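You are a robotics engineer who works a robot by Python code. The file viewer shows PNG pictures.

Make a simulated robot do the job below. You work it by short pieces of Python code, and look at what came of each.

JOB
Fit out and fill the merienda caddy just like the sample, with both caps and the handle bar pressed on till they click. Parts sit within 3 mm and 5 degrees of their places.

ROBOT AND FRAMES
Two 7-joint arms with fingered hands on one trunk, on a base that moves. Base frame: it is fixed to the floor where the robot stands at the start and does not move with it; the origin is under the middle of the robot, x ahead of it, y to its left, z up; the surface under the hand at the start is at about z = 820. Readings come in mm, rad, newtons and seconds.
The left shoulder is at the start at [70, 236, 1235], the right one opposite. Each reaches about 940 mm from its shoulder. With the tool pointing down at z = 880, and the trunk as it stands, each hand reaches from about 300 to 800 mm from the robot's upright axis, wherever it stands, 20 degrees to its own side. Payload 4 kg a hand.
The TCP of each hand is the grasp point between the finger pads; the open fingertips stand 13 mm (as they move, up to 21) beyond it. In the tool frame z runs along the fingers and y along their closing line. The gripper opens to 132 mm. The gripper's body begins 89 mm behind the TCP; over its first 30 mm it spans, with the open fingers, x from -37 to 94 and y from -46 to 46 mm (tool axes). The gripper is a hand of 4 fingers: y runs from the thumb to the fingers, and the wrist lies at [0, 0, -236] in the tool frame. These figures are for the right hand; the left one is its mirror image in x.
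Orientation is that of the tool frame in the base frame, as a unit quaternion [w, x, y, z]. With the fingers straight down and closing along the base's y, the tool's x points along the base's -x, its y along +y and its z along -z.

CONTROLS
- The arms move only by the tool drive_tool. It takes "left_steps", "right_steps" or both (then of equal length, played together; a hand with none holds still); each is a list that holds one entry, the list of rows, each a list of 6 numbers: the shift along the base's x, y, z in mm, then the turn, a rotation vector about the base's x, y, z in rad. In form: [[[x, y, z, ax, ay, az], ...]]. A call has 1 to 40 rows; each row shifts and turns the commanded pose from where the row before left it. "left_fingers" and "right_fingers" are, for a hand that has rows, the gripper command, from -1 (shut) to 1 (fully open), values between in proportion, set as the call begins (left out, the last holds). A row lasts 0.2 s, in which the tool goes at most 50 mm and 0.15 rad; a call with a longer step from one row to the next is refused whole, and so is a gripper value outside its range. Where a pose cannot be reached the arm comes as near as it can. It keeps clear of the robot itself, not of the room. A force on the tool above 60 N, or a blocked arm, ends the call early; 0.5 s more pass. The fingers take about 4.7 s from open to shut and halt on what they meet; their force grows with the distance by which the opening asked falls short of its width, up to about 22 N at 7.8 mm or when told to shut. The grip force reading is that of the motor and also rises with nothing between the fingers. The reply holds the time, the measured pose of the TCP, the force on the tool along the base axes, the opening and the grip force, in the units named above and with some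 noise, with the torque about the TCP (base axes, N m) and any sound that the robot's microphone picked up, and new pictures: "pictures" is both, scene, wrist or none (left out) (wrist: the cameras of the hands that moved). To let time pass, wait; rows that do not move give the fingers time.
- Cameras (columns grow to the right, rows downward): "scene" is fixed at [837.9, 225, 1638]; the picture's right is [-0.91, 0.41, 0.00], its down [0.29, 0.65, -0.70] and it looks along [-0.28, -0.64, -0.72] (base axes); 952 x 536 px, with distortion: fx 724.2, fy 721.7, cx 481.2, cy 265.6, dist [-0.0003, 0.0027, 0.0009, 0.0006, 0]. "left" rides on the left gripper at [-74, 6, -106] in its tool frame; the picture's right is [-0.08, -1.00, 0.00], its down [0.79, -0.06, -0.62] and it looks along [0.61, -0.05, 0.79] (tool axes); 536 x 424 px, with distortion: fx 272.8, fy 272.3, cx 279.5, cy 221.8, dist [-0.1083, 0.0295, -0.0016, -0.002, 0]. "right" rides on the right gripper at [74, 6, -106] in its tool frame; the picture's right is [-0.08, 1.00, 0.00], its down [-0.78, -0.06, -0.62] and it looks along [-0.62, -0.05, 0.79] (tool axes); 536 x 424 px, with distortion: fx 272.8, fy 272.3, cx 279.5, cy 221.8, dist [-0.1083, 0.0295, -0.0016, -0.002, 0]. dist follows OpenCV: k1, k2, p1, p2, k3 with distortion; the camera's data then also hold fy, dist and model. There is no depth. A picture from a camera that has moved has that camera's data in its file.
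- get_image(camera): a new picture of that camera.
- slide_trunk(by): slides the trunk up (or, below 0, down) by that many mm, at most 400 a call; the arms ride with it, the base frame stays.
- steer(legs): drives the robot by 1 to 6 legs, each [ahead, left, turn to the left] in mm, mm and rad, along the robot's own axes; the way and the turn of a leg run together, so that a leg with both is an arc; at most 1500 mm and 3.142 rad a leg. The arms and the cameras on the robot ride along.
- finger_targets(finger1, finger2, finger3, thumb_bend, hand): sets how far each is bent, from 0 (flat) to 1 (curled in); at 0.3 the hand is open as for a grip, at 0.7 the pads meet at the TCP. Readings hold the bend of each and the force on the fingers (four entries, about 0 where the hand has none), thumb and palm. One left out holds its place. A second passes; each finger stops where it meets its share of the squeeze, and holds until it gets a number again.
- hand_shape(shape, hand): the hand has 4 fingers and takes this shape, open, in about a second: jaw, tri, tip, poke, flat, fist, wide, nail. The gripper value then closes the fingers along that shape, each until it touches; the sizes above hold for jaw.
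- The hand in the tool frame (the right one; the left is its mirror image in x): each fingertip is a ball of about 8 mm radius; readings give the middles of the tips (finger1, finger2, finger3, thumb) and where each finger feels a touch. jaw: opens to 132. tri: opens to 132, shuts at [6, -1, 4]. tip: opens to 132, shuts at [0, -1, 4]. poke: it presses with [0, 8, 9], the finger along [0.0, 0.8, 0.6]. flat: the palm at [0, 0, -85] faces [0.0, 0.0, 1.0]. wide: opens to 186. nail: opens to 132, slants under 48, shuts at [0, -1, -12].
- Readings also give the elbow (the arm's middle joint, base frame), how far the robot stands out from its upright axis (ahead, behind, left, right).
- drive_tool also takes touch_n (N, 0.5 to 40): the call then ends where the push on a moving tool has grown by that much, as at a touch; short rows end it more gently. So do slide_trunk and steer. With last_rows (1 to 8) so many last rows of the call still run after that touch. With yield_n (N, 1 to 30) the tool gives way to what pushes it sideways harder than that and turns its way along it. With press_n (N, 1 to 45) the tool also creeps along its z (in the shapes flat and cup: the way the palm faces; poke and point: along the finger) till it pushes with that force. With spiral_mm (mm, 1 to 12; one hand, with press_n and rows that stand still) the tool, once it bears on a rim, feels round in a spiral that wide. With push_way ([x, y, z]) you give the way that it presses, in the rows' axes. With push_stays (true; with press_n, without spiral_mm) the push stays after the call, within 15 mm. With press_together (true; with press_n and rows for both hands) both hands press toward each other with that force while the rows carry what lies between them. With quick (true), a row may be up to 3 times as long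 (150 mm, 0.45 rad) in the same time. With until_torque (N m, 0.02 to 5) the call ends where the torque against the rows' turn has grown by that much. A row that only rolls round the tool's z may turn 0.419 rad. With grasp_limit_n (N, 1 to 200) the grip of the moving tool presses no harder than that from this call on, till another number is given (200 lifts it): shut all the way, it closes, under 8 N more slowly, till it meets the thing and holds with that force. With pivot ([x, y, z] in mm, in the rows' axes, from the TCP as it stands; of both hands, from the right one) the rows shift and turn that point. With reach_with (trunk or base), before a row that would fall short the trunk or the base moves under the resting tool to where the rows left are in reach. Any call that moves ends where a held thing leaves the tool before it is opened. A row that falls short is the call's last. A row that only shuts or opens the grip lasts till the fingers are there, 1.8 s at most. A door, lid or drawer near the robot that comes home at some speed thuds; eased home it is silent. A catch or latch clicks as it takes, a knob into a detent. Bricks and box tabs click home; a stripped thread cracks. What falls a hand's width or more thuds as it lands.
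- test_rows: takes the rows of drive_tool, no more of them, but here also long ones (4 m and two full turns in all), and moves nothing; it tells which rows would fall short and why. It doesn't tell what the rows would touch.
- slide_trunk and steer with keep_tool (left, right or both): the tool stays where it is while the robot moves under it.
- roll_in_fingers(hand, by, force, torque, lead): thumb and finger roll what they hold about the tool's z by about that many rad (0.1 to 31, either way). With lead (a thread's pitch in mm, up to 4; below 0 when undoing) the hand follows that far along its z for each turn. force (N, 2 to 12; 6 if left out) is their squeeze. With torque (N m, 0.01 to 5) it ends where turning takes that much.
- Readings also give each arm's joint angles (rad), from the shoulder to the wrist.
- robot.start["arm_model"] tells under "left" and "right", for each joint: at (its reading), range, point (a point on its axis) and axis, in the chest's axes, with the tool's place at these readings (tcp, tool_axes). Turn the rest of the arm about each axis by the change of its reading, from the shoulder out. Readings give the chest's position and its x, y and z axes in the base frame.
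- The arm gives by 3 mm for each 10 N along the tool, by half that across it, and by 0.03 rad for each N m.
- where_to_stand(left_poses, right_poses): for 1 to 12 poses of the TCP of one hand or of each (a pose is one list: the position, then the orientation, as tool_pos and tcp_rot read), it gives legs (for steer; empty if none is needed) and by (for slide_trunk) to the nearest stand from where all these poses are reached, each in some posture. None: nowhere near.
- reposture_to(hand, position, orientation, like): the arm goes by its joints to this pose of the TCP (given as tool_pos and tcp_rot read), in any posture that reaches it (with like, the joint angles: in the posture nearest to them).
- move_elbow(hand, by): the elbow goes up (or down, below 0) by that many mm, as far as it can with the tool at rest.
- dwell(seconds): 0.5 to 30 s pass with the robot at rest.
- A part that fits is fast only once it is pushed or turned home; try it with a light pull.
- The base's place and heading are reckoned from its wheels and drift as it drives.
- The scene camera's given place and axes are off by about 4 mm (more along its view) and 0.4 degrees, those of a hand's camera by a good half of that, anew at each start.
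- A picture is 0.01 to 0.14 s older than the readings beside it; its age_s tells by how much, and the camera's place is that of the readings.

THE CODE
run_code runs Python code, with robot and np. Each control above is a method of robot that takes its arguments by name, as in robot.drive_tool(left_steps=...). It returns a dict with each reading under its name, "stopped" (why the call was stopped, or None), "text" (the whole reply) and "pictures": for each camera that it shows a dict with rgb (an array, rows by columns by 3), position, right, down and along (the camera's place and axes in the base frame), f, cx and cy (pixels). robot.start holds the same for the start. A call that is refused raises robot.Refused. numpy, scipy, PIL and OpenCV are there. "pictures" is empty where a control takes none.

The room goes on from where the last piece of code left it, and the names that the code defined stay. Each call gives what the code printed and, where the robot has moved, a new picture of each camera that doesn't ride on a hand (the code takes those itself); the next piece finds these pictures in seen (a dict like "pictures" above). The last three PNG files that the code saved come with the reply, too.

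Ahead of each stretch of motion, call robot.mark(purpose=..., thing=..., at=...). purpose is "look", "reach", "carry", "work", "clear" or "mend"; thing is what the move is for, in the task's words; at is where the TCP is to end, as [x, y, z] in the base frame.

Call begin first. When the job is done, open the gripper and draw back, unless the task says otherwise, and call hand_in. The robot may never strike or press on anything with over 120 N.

Request:
begin()

```text
The code runs in /workdir/runs/start0.
clock: 0.0
left_tool_pos: [485.1, 20.7, 1090.1]
left_tcp_rot: [-0.001, 0.0, 1.0, 0.001]
left_wrist_force: [0.4, 1.2, 0.0]
left_torque: [0.03, -0.03, -0.02]
left_gripper_width: 131.8
left_grasp_force: 0.0
left_shape: jaw
left_bend: [0.3, 0.3, 0.3, 0.3]
left_finger forces: [0.0, 0.0, 0.0, 0.0, 0.1, 0.0]
left_fingertips: [[-23.3, 73.6, 4.8], [0.0, 73.9, 5.4], [23.8, 73.8, 4.9], [-0.2, -76.4, 4.2]]
left_joint angles: [2.121, 0.244, -1.754, 1.717, -1.45, 0.518, -1.684]
left_elbow: [369.4, 290.7, 1408.8]
right_tool_pos: [441.2, -463.8, 1106.6]
right_tcp_rot: [-0.001, 0.0, 1.0, 0.0]
right_wrist_force: [-0.4, 0.4, -0.1]
right_torque: [-0.02, 0.01, 0.04]
right_gripper_width: 131.8
right_grasp_force: 0.0
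right_shape: jaw
right_bend: [0.3, 0.3, 0.3, 0.3]
right_finger forces: [0.0, 0.2, 0.0, 0.0, 0.0, 0.0]
right_fingertips: [[23.8, 73.2, 5.6], [0.0, 74.4, 5.0], [-22.6, 74.2, 4.6], [-0.1, -75.0, 4.1]]
right_joint angles: [-0.194, 2.285, 0.183, 1.869, -1.264, 0.641, 0.543]
right_elbow: [145.2, -494.1, 1456.9]
trunk travel left (down, up): [-715.0, 225.0]
robot x, y, heading: [-2.0, -1.7, -0.001]
stands out: [585.0, 288.0, 350.0, 578.0]
chest position: [3.2, -2.6, 1234.1]
chest axes: [[1.0, 0.0, -0.0031], [0.0, 1.0, 0.0015], [0.0031, -0.0015, 1.0]]
at 0 s; pictures: scene
```

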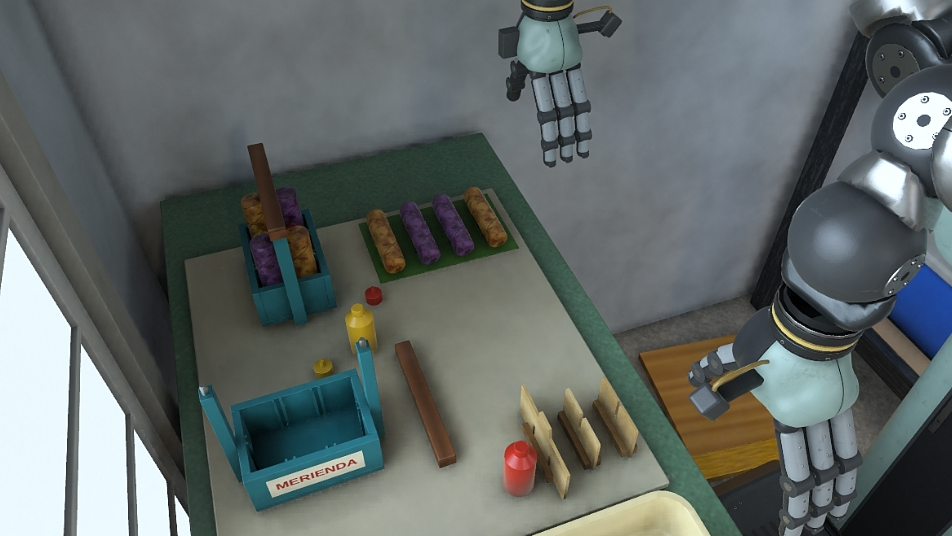

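```python
import numpy as np, cv2, json
from PIL import Image
print(robot.start.keys())
print(robot.start['text'][:3000])
print(robot.start['arm_model'])
pics={}
for c in ['scene','left','right']:
    r=robot.get_image(camera=c)
    p=r['pictures'][c]
    pics[c]=p
    print(c,{k:v for k,v in p.items() if k!='rgb'})
    Image.fromarray(p['rgb']).resize((p['rgb'].shape[1]*2,p['rgb'].shape[0]*2),Image.LANCZOS).save(f'{c}0.png')
```

```text
dict_keys(['stopped', 'text', 'clock', 'left_tool_pos', 'left_tcp_rot', 'left_wrist_force', 'left_torque', 'left_gripper_width', 'left_grasp_force', 'left_shape', 'left_bend', 'left_finger forces', 'left_fingertips', 'left_joint angles', 'left_elbow', 'right_tool_pos', 'right_tcp_rot', 'right_wrist_force', 'right_torque', 'right_gripper_width', 'right_grasp_force', 'right_shape', 'right_bend', 'right_finger forces', 'right_fingertips', 'right_joint angles', 'right_elbow', 'trunk travel left (down, up)', 'robot x, y, heading', 'stands out', 'chest position', 'chest axes', 'pictures', 'arm_model'])
clock: 0.0
left_tool_pos: [485.1, 20.7, 1090.1]
left_tcp_rot: [-0.001, 0.0, 1.0, 0.001]
left_wrist_force: [0.4, 1.2, 0.0]
left_torque: [0.03, -0.03, -0.02]
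left_gripper_width: 131.8
left_grasp_force: 0.0
left_shape: jaw
left_bend: [0.3, 0.3, 0.3, 0.3]
left_finger forces: [0.0, 0.0, 0.0, 0.0, 0.1, 0.0]
left_fingertips: [[-23.3, 73.6, 4.8], [0.0, 73.9, 5.4], [23.8, 73.8, 4.9], [-0.2, -76.4, 4.2]]
left_joint angles: [2.121, 0.244, -1.754, 1.717, -1.45, 0.518, -1.684]
left_elbow: [369.4, 290.7, 1408.8]
right_tool_pos: [441.2, -463.8, 1106.6]
right_tcp_rot: [-0.001, 0.0, 1.0, 0.0]
right_wrist_force: [-0.4, 0.4, -0.1]
right_torque: [-0.02, 0.01, 0.04]
right_gripper_width: 131.8
right_grasp_force: 0.0
right_shape: jaw
right_bend: [0.3, 0.3, 0.3, 0.3]
right_finger forces: [0.0, 0.2, 0.0, 0.0, 0.0, 0.0]
right_fingertips: [[23.8, 73.2, 5.6], [0.0, 74.4, 5.0], [-22.6, 74.2, 4.6], [-0.1, -75.0, 4.1]]
right_joint angles: [-0.194, 2.285, 0.183, 1.869, -1.264, 0.641, 0.543]
right_elbow: [145.2, -494.1, 1456.9]
trunk travel left (down, up): [-715.0, 225.0]
robot x, y, heading: [-2.0, -1.7, -0.001]
stands out: [585.0, 288.0, 350.0, 578.0]
chest position: [3.2, -2.6, 1234.1]
chest axes: [[1.0, 0.0, -0.0031], [0.0, 1.0, 0.0015], [0.0031, -0.0015, 1.0]]
{'left': {'at': [2.12092, 0.24452, -1.75336, 1.7181, -1.4495, 0.51854, -1.68512], 'range': [[-1.15192, 2.96706], [-0.40143, 2.56563], [-2.56563, 2.56563], [0.03491, 2.51327], [-1.46608, 1.46608], [-2.00713, 2.00713], [-3.00197, 3.00197]], 'point': [[66.1, 164.1, 0.2], [66.1, 237.3, 0.1], [152.2, 262.6, 53.2], [362.2, 291.7, 176.2], [437.8, 20.4, 163.2], [476.8, 24.7, 95.2], [477.1, 24.6, 40.2]], 'axis': [[0.0, -1.0, 0.0015], [-0.5254, 0.0012, 0.8509], [-0.8256, -0.2428, -0.5094], [0.4793, 0.1749, -0.8601], [-0.8603, -0.1, -0.4998], [-0.1142, 0.9935, -0.0022], [-0.0051, 0.0017, 1.0]], 'slides': [False, False, False, False, False, False, False], 'tcp': [478.0, 24.3, -141.1], 'tool_axes': [[-1.0,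 -0.0002, -0.0051], [-0.0002, 1.0, -0.0017], [0.0051, -0.0017, -1.0]]}, 'right': {'at': [-0.19443, 2.28481, 0.18378, 1.8696, -1.26292, 0.63984, 0.5421], 'range': [[-1.15192, 2.96706], [-0.40143, 2.56563], [-2.56563, 2.56563], [0.03491, 2.51327], [-1.46608, 1.46608], [-2.00713, 2.00713], [-3.00197, 3.00197]], 'point': [[66.1, -160.5, 0.7], [66.1, -233.7, 0.8], [79.1, -312.4, 67.9], [140.5, -492.2, 222.9], [408.6, -419.4, 174.8], [433.1, -459.6, 112.0], [433.4, -459.7, 57.0]], 'axis': [[0.0, -1.0, 0.0015], [-0.9817, 0.0003, 0.1902], [0.1245, -0.7548, 0.644], [-0.0381, 0.6449, 0.7633], [0.4109, -0.6862, 0.6002], [0.8565, 0.5161, 0.0037], [0.0052, -0.0015, -1.0]], 'slides': [False, False, False, False, False, False, False], 'tcp': [434.4, -460.0, -124.3], 'tool_axes': [[-1.0, -0.0002, -0.0052], [-0.0002, 1.0, -0.0015], [0.0052, -0.0015, -1.0]]}}
scene {'position': array([ 837.9,  225. , 1638. ]), 'right': array([-0.9133,  0.4074,  0.    ]), 'down': array([ 0.2915,  0.6535, -0.6986]), 'along': array([-0.2846, -0.638 , -0.7155]), 'f': 724.2, 'cx': 481.2, 'cy': 265.6, 'fy': 721.7, 'dist': array([-0.0003,  0.0027,  0.0009,  0.0006,  0.    ]), 'model': 'radial', 'age_s': 0.088}
left {'position': array([ 559.9,   26.3, 1196. ]), 'right': array([ 0.0787, -0.9969, -0.0012]), 'down': array([-0.7838, -0.0626,  0.6178]), 'along': array([-0.616 , -0.0476, -0.7863]), 'f': 272.8, 'cx': 279.5, 'cy': 221.8, 'fy': 272.3, 'dist': array([-0.1083,  0.0295, -0.0016, -0.002 ,  0.    ]), 'model': 'radial', 'age_s': 0.024}
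right {'position': array([ 368.3, -456.4, 1212.5]), 'right': array([0.077, 0.997, 0.002]), 'down': array([ 0.7854, -0.0619,  0.6159]), 'along': array([ 0.6142, -0.0458, -0.7878]), 'f': 272.8, 'cx': 279.5, 'cy': 221.8, 'fy': 272.3, 'dist': array([-0.1083,  0.0295, -0.0016, -0.002 ,  0.    ]), 'model': 'radial', 'age_s': 0.041}
at 0 s; pictures: scene0.png, left0.png, right0.png
```

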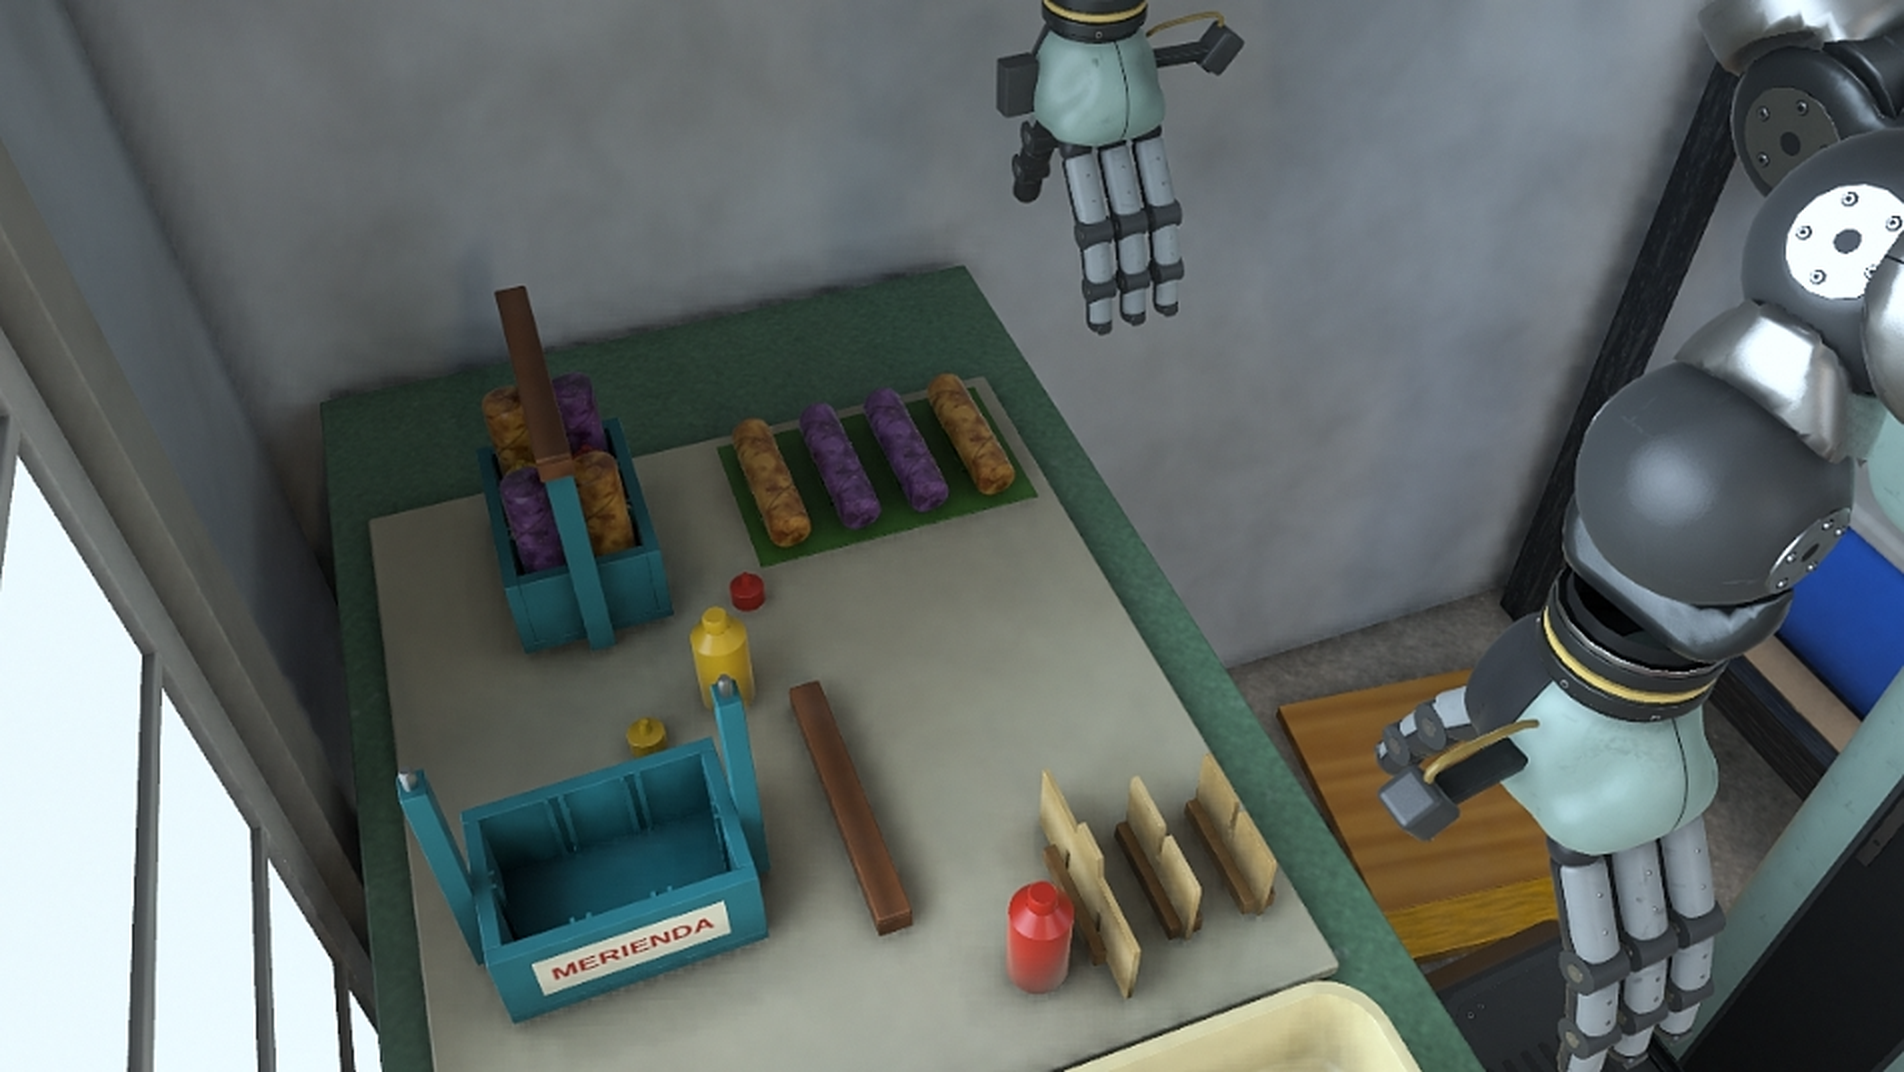

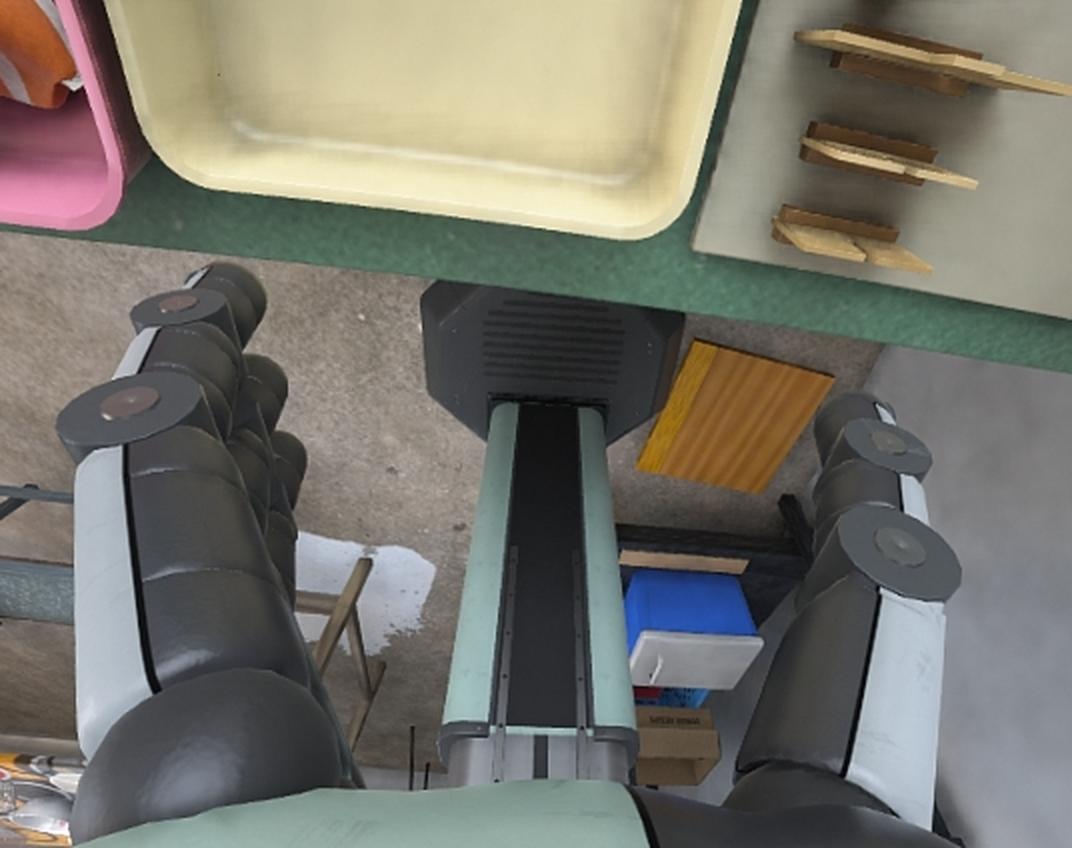

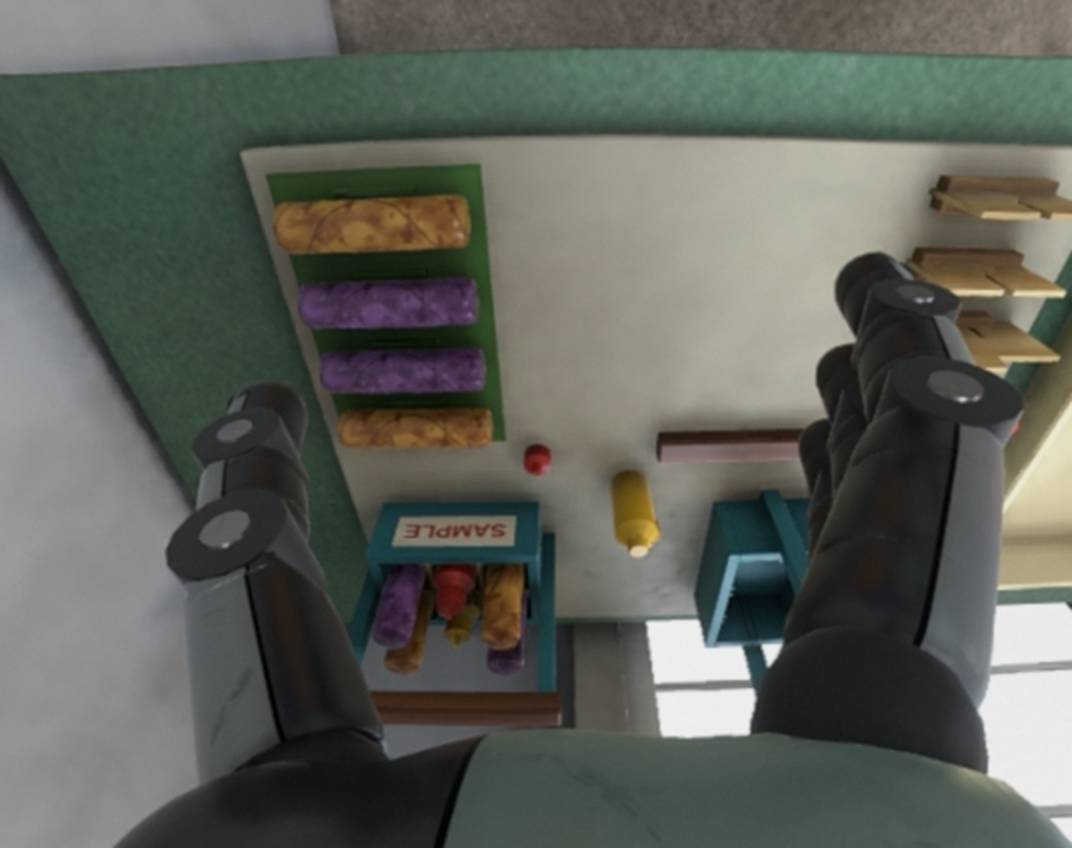

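```python
from scipy.spatial.transform import Rotation as Rot
from PIL import ImageDraw
def avg(c,n=8):
    acc=None
    for i in range(n):
        p=robot.get_image(camera=c)['pictures'][c]
        a=p['rgb'].astype(float)
        acc=a if acc is None else acc+a
    p=dict(p); p['rgb']=np.clip(acc/n,0,255).astype(np.uint8)
    return p
def Kof(p): return np.array([[p['f'],0,p['cx']],[0,p['fy'],p['cy']],[0,0,1]])
def Rof(p): return np.array([p['right'],p['down'],p['along']])
def ray(p,u,v):
    x=cv2.undistortPointsIter(np.array([[[u,v]]],float),Kof(p),np.array(p['dist'],float),None,None,(3,100,1e-9))[0,0]
    d=Rof(p).T@np.array([x[0],x[1],1]); return d/np.linalg.norm(d)
def onz(p,u,v,z):
    d=ray(p,u,v); o=np.array(p['position']); return o+d*(z-o[2])/d[2]
def proj(p,P):
    P=np.atleast_2d(np.array(P,float)); Q=(Rof(p)@(P-np.array(p['position'])).T).T
    uv,_=cv2.projectPoints(Q,np.zeros(3),np.zeros(3),Kof(p),np.array(p['dist'],float)); return uv[:,0,:]
def tri(obs):
    A=np.zeros((3,3));b=np.zeros(3)
    for p,u,v in obs:
        d=ray(p,u,v);M=np.eye(3)-np.outer(d,d);A+=M;b+=M@np.array(p['position'])
    X=np.linalg.solve(A,b)
    return X,[np.round(proj(p,X)[0]-[u,v],1) for p,u,v in obs]
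def crop(p,x0,y0,x1,y1,s,name,gamma=1.0,pts=None,lines=None,grid=10):
    im=p['rgb'][y0:y1,x0:x1].astype(float)/255
    im=(im**gamma*255).astype(np.uint8)
    I=Image.fromarray(im).resize(((x1-x0)*s,(y1-y0)*s),Image.BICUBIC)
    d=ImageDraw.Draw(I)
    f=lambda u,v:((u-x0+.5)*s,(v-y0+.5)*s)
    for x in range((x0//grid+1)*grid,x1,grid):
        X=f(x,0)[0]; d.line([X,0,X,8],fill=(255,255,0)); d.text((X+2,8),str(x),fill=(255,255,0))
        for y in range((y0//grid+1)*grid,y1,grid):
            Y=f(0,y)[1]; d.point([(X,Y),(X+1,Y),(X,Y+1),(X-1,Y),(X,Y-1)],fill=(255,255,255))
    for y in range((y0//grid+1)*grid,y1,grid):
        Y=f(0,y)[1]; d.line([0,Y,8,Y],fill=(255,255,0)); d.text((10,Y-5),str(y),fill=(255,255,0))
    if pts is not None:
        for u,v in proj(p,pts):
            X,Y=f(u,v); d.ellipse([X-3,Y-3,X+3,Y+3],outline=(255,0,255))
    if lines is not None:
        for a,b in lines:
            L=proj(p,np.linspace(a,b,8)); d.line([f(*q) for q in L],fill=(255,0,255))
    I.save(name)
np.set_printoptions(precision=1,suppress=True)
S0=avg('scene',12); R0=avg('right',12); L0=avg('left',12)
crop(S0,185,290,405,525,5,'a.png',0.7)
crop(S0,225,135,395,335,6,'b.png',0.7)
crop(S0,490,365,650,510,8,'c.png',0.8)
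```

```text
at 0 s; pictures: a.png, b.png, c.png
```

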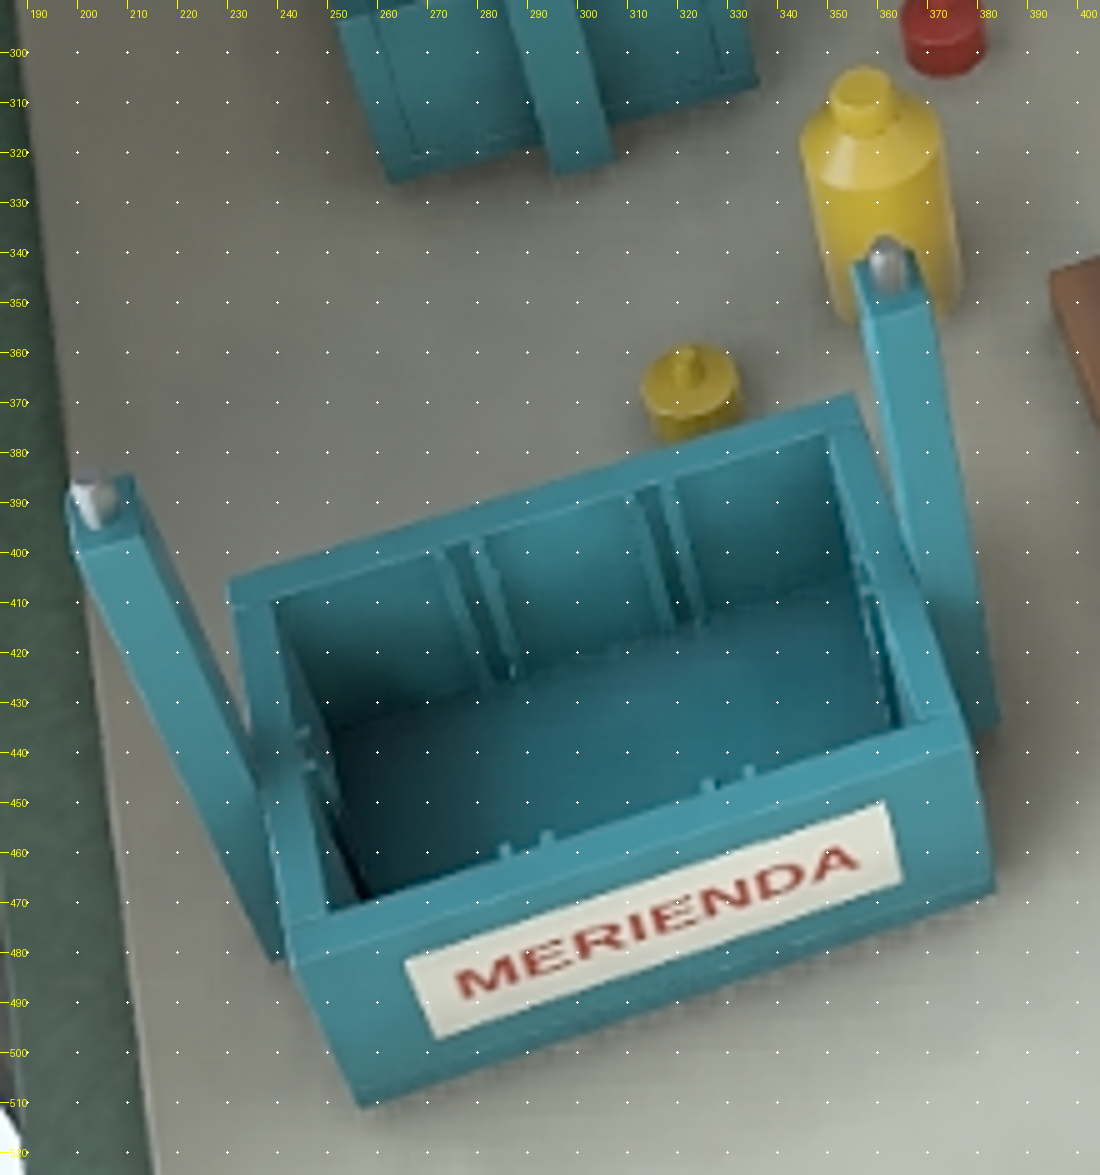

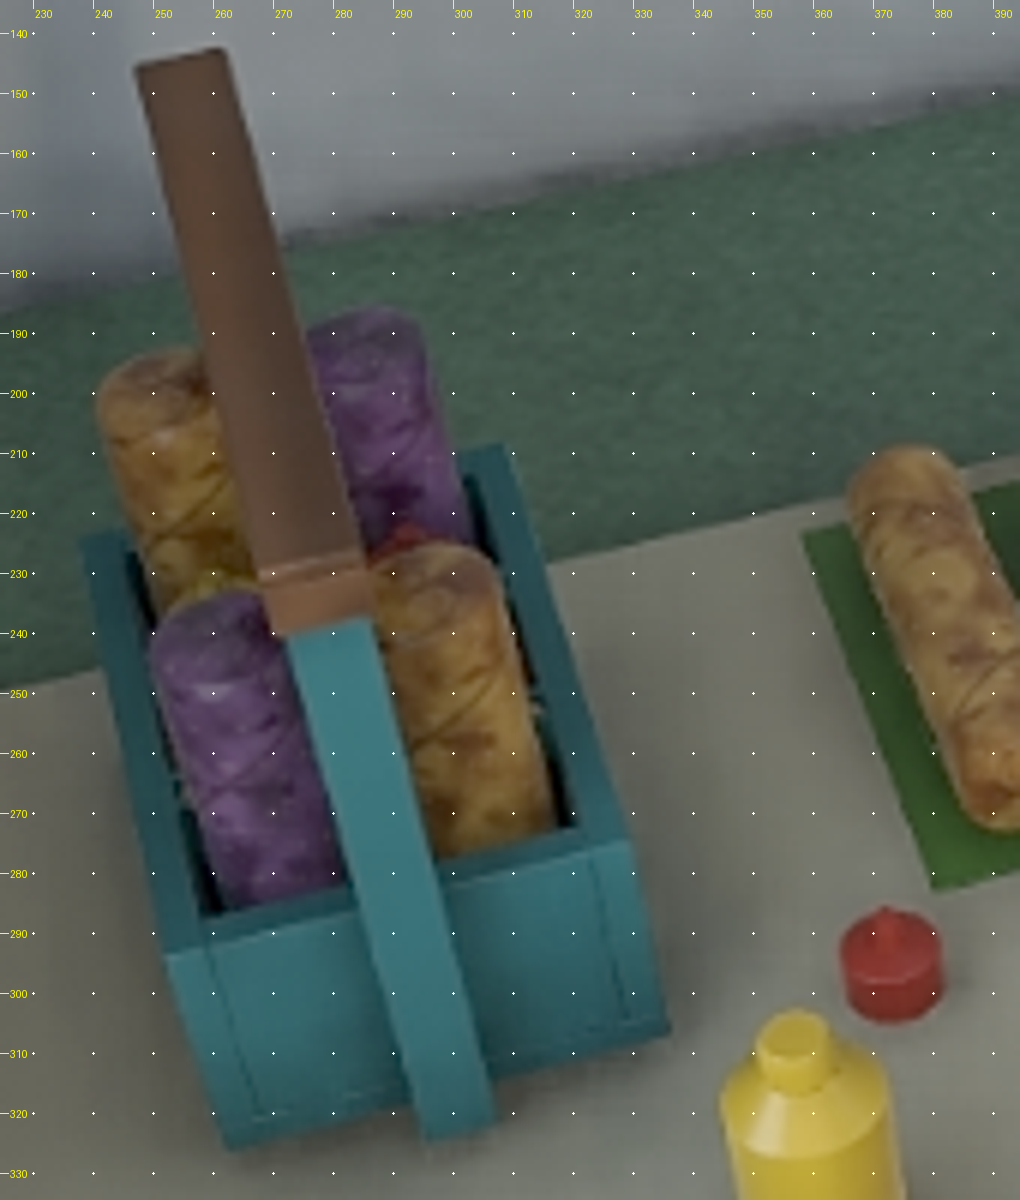

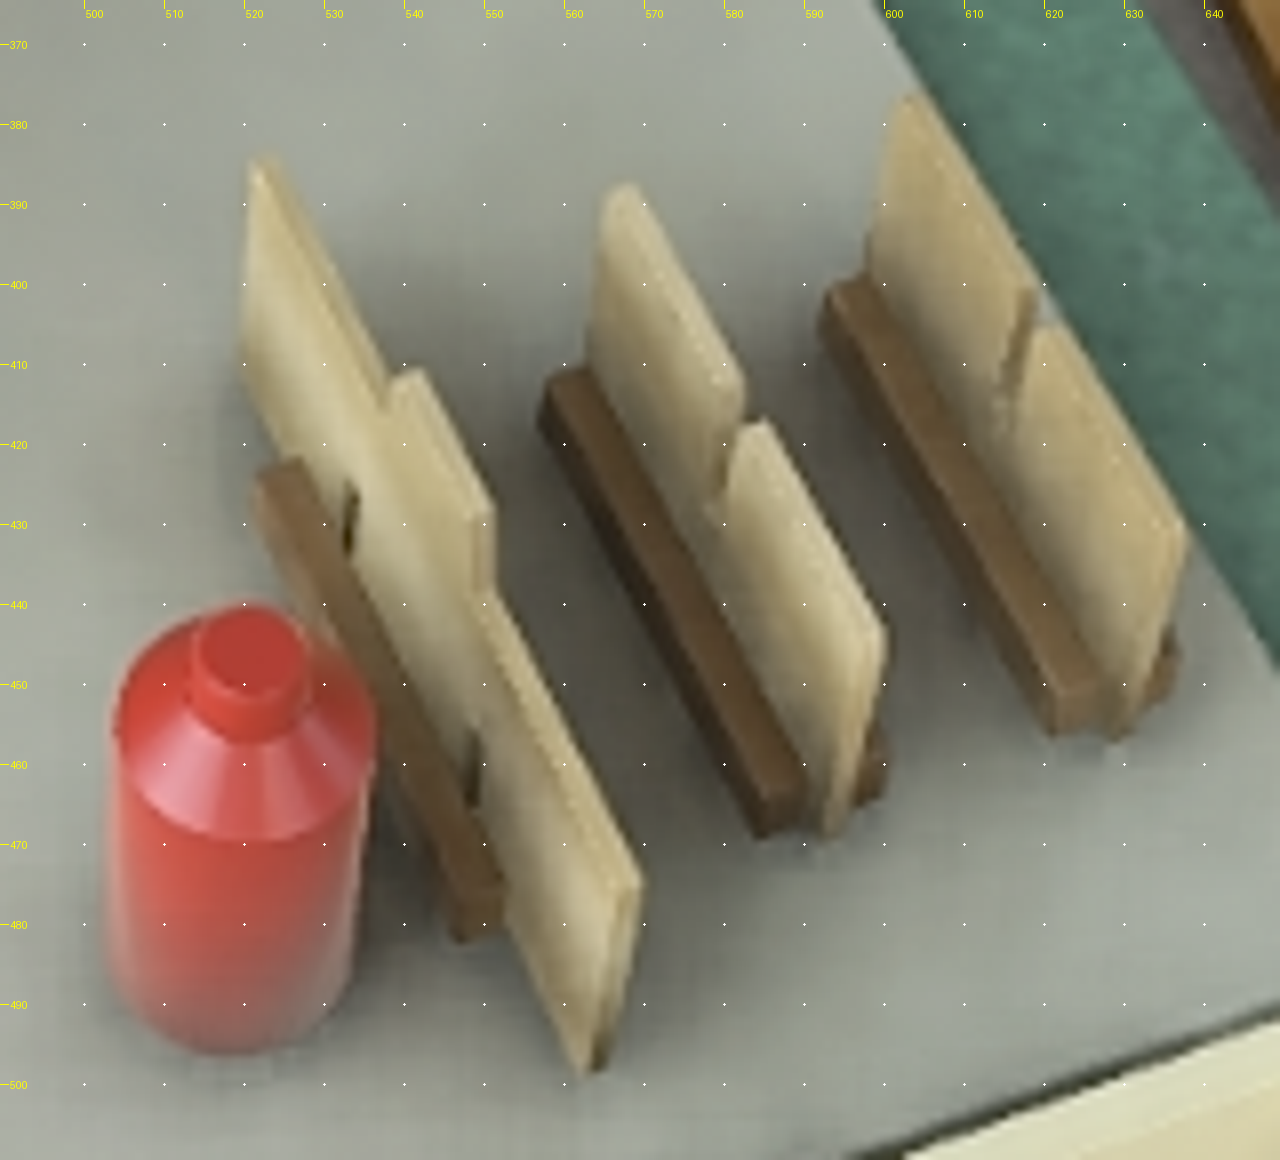

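```python
crop(R0,165,205,420,375,5,'a.png',0.7)
crop(R0,110,60,300,250,5,'b.png',0.7)
crop(L0,365,0,536,150,7,'c.png',0.8)
```

```text
at 0 s; pictures: a.png, b.png, c.png
```

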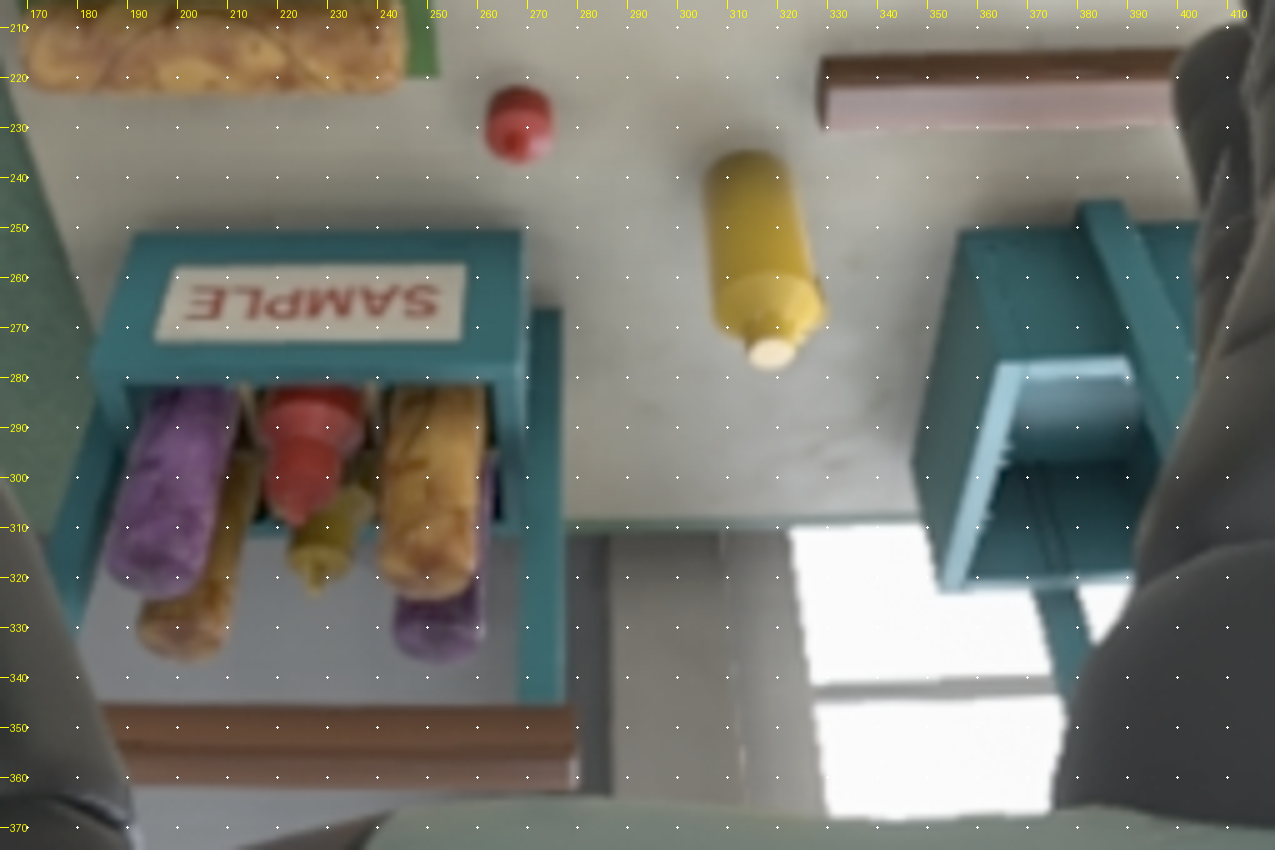

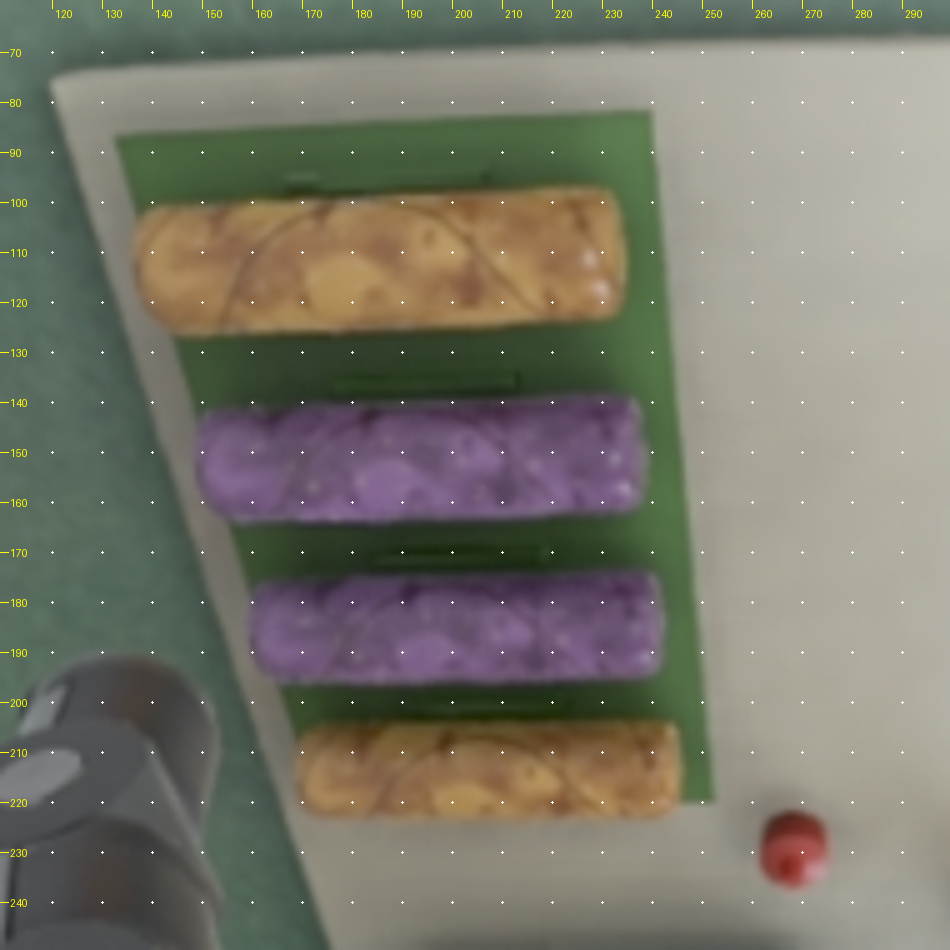

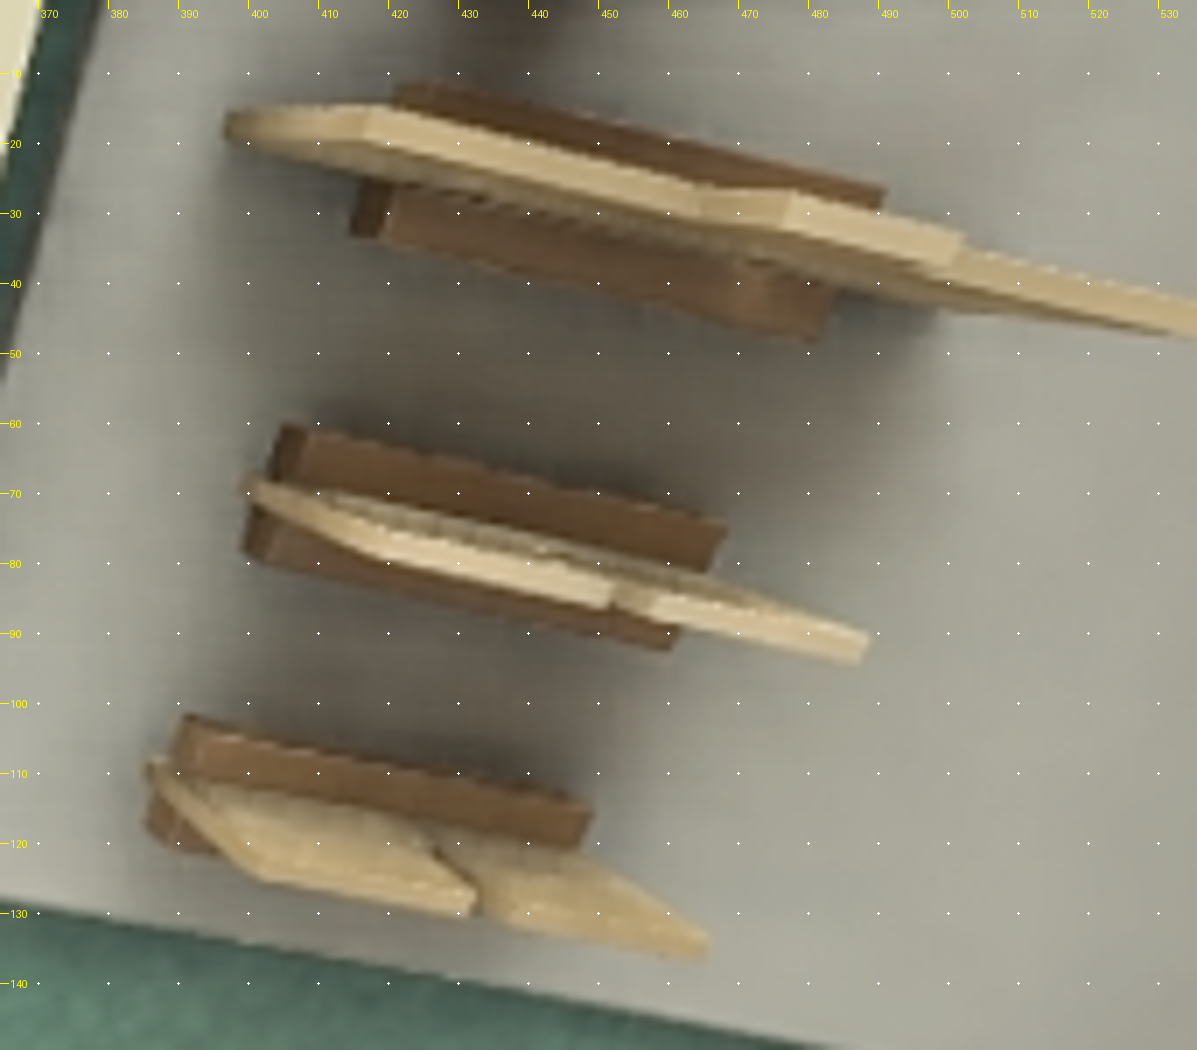

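```python
T={'leaf++':[(S0,380,283),(R0,252.3,220)],
'leaf-+':[(S0,518,248),(R0,240,82)],
'leaf--':[(S0,489,193),(R0,132.5,87)],
'ybottop':[(S0,356.5,307.5),(R0,319,275)],
'cad--top':[(S0,355,368),(R0,364.5,276.5)],
'cad+-top':[(S0,229.5,405.5),(R0,352,323)],
'samp-+bot':[(S0,336.5,306.5),(R0,269,250.5)],
'samp-+top':[(S0,329.5,274.5),(R0,270,276.5)],
'samp--top':[(S0,308.5,208.5),(R0,183,276.5)],
'sampbar-+top':[(S0,285,229),(R0,280,355)],
'bar+-top':[(S0,394.3,344),(R0,329.5,230.5)],
'redcaptip':[(S0,372,286.7),(R0,267.3,233.5)],
'div1 +y top':[(S0,636.5,431),(L0,401,123.7)],
'div1 -y top':[(S0,603,376.5),(L0,466,135)],
'div2 +y top':[(S0,598.5,444),(L0,418.5,77.3)],
'div2 -y top':[(S0,567,387.5),(L0,488.5,92.3)],
'div3 +y top':[(S0,568,475),(L0,417,17)],
'div3 +y bot':[(S0,563.5,498.5),(L0,396.5,17.5)],
'tab +y top':[(S0,550,428),(L0,477.5,29)],
'tab -y top':[(S0,540.3,410.5),(L0,501.5,35.5)],
'matcorner':[(S0,668,484),(L0,346,123.5)],
}
for k,o in T.items(): print(k,*tri(o))
crop(S0,350,175,530,310,6,'a.png',0.7)
crop(S0,380,325,480,480,7,'b.png',0.7)
crop(R0,430,70,536,200,8,'c.png',0.8)
```

```text
leaf++ [ 669.2 -530.5  819.7] [array([1.4, 1.2]), array([-1. ,  1.2])]
leaf-+ [ 438.2 -516.1  817.2] [array([2.2, 0.8]), array([-1.5,  2.4])]
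leaf-- [ 426.4 -662.3  818.6] [array([0.4, 0.2]), array([-0.3,  0.4])]
ybottop [ 729.6 -418.5  907.5] [array([2.1, 1.7]), array([-1.3,  1.7])]
cad--top [ 758.8 -334.1  893.4] [array([2.7, 1.9]), array([-1.5,  1.8])]
cad+-top [ 913.8 -341.4  893.8] [array([2.6, 2.4]), array([-1.2,  1.6])]
samp-+bot [ 744.4 -507.3  823.9] [array([1.4, 1.3]), array([-0.9,  1.1])]
samp-+top [ 744.  -504.7  893.4] [array([2.3, 2.4]), array([-1.6,  2.1])]
samp--top [ 735.6 -662.7  889.7] [array([1. , 1.5]), array([-1.1,  1.2])]
sampbar-+top [ 789.9 -488.7 1014.6] [array([0.9, 1.2]), array([-0.7,  1. ])]
bar+-top [ 690.8 -392.8  838.7] [array([2.6, 1.6]), array([-1.5,  1.9])]
redcaptip [ 686.3 -505.2  842.3] [array([2.4, 2. ]), array([-1.7,  2.1])]
div1 +y top [ 458.2 -144.4  835.1] [array([-0.3, -1.1]), array([-1. , -0.3])]
div1 -y top [ 465.6 -218.6  866.5] [array([ 0.9, -3. ]), array([-1.8, -2.6])]
div2 +y top [ 519.7 -138.6  854.6] [array([-0.3, -0.9]), array([-1. , -0.3])]
div2 -y top [ 517.9 -221.8  867.2] [array([ 0.3, -2.6]), array([-2., -2.])]
div3 +y top [ 576.4 -113.4  862.5] [array([-0.2, -0.5]), array([-0.7, -0.1])]
div3 +y bot [ 575.9 -114.7  800.5] [array([-0.1, -0.3]), array([-0.3,  0. ])]
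tab +y top [ 573.7 -166.7  886. ] [array([-0.2, -1.5]), array([-1.6, -0.7])]
tab -y top [ 571.9 -194.8  884.3] [array([-0.1, -2. ]), array([-2.1, -1.2])]
matcorner [427.6 -92.4 758.6] [array([0.8, 0.5]), array([ 0.7, -0.3])]
at 0 s; pictures: a.png, b.png, c.png
```

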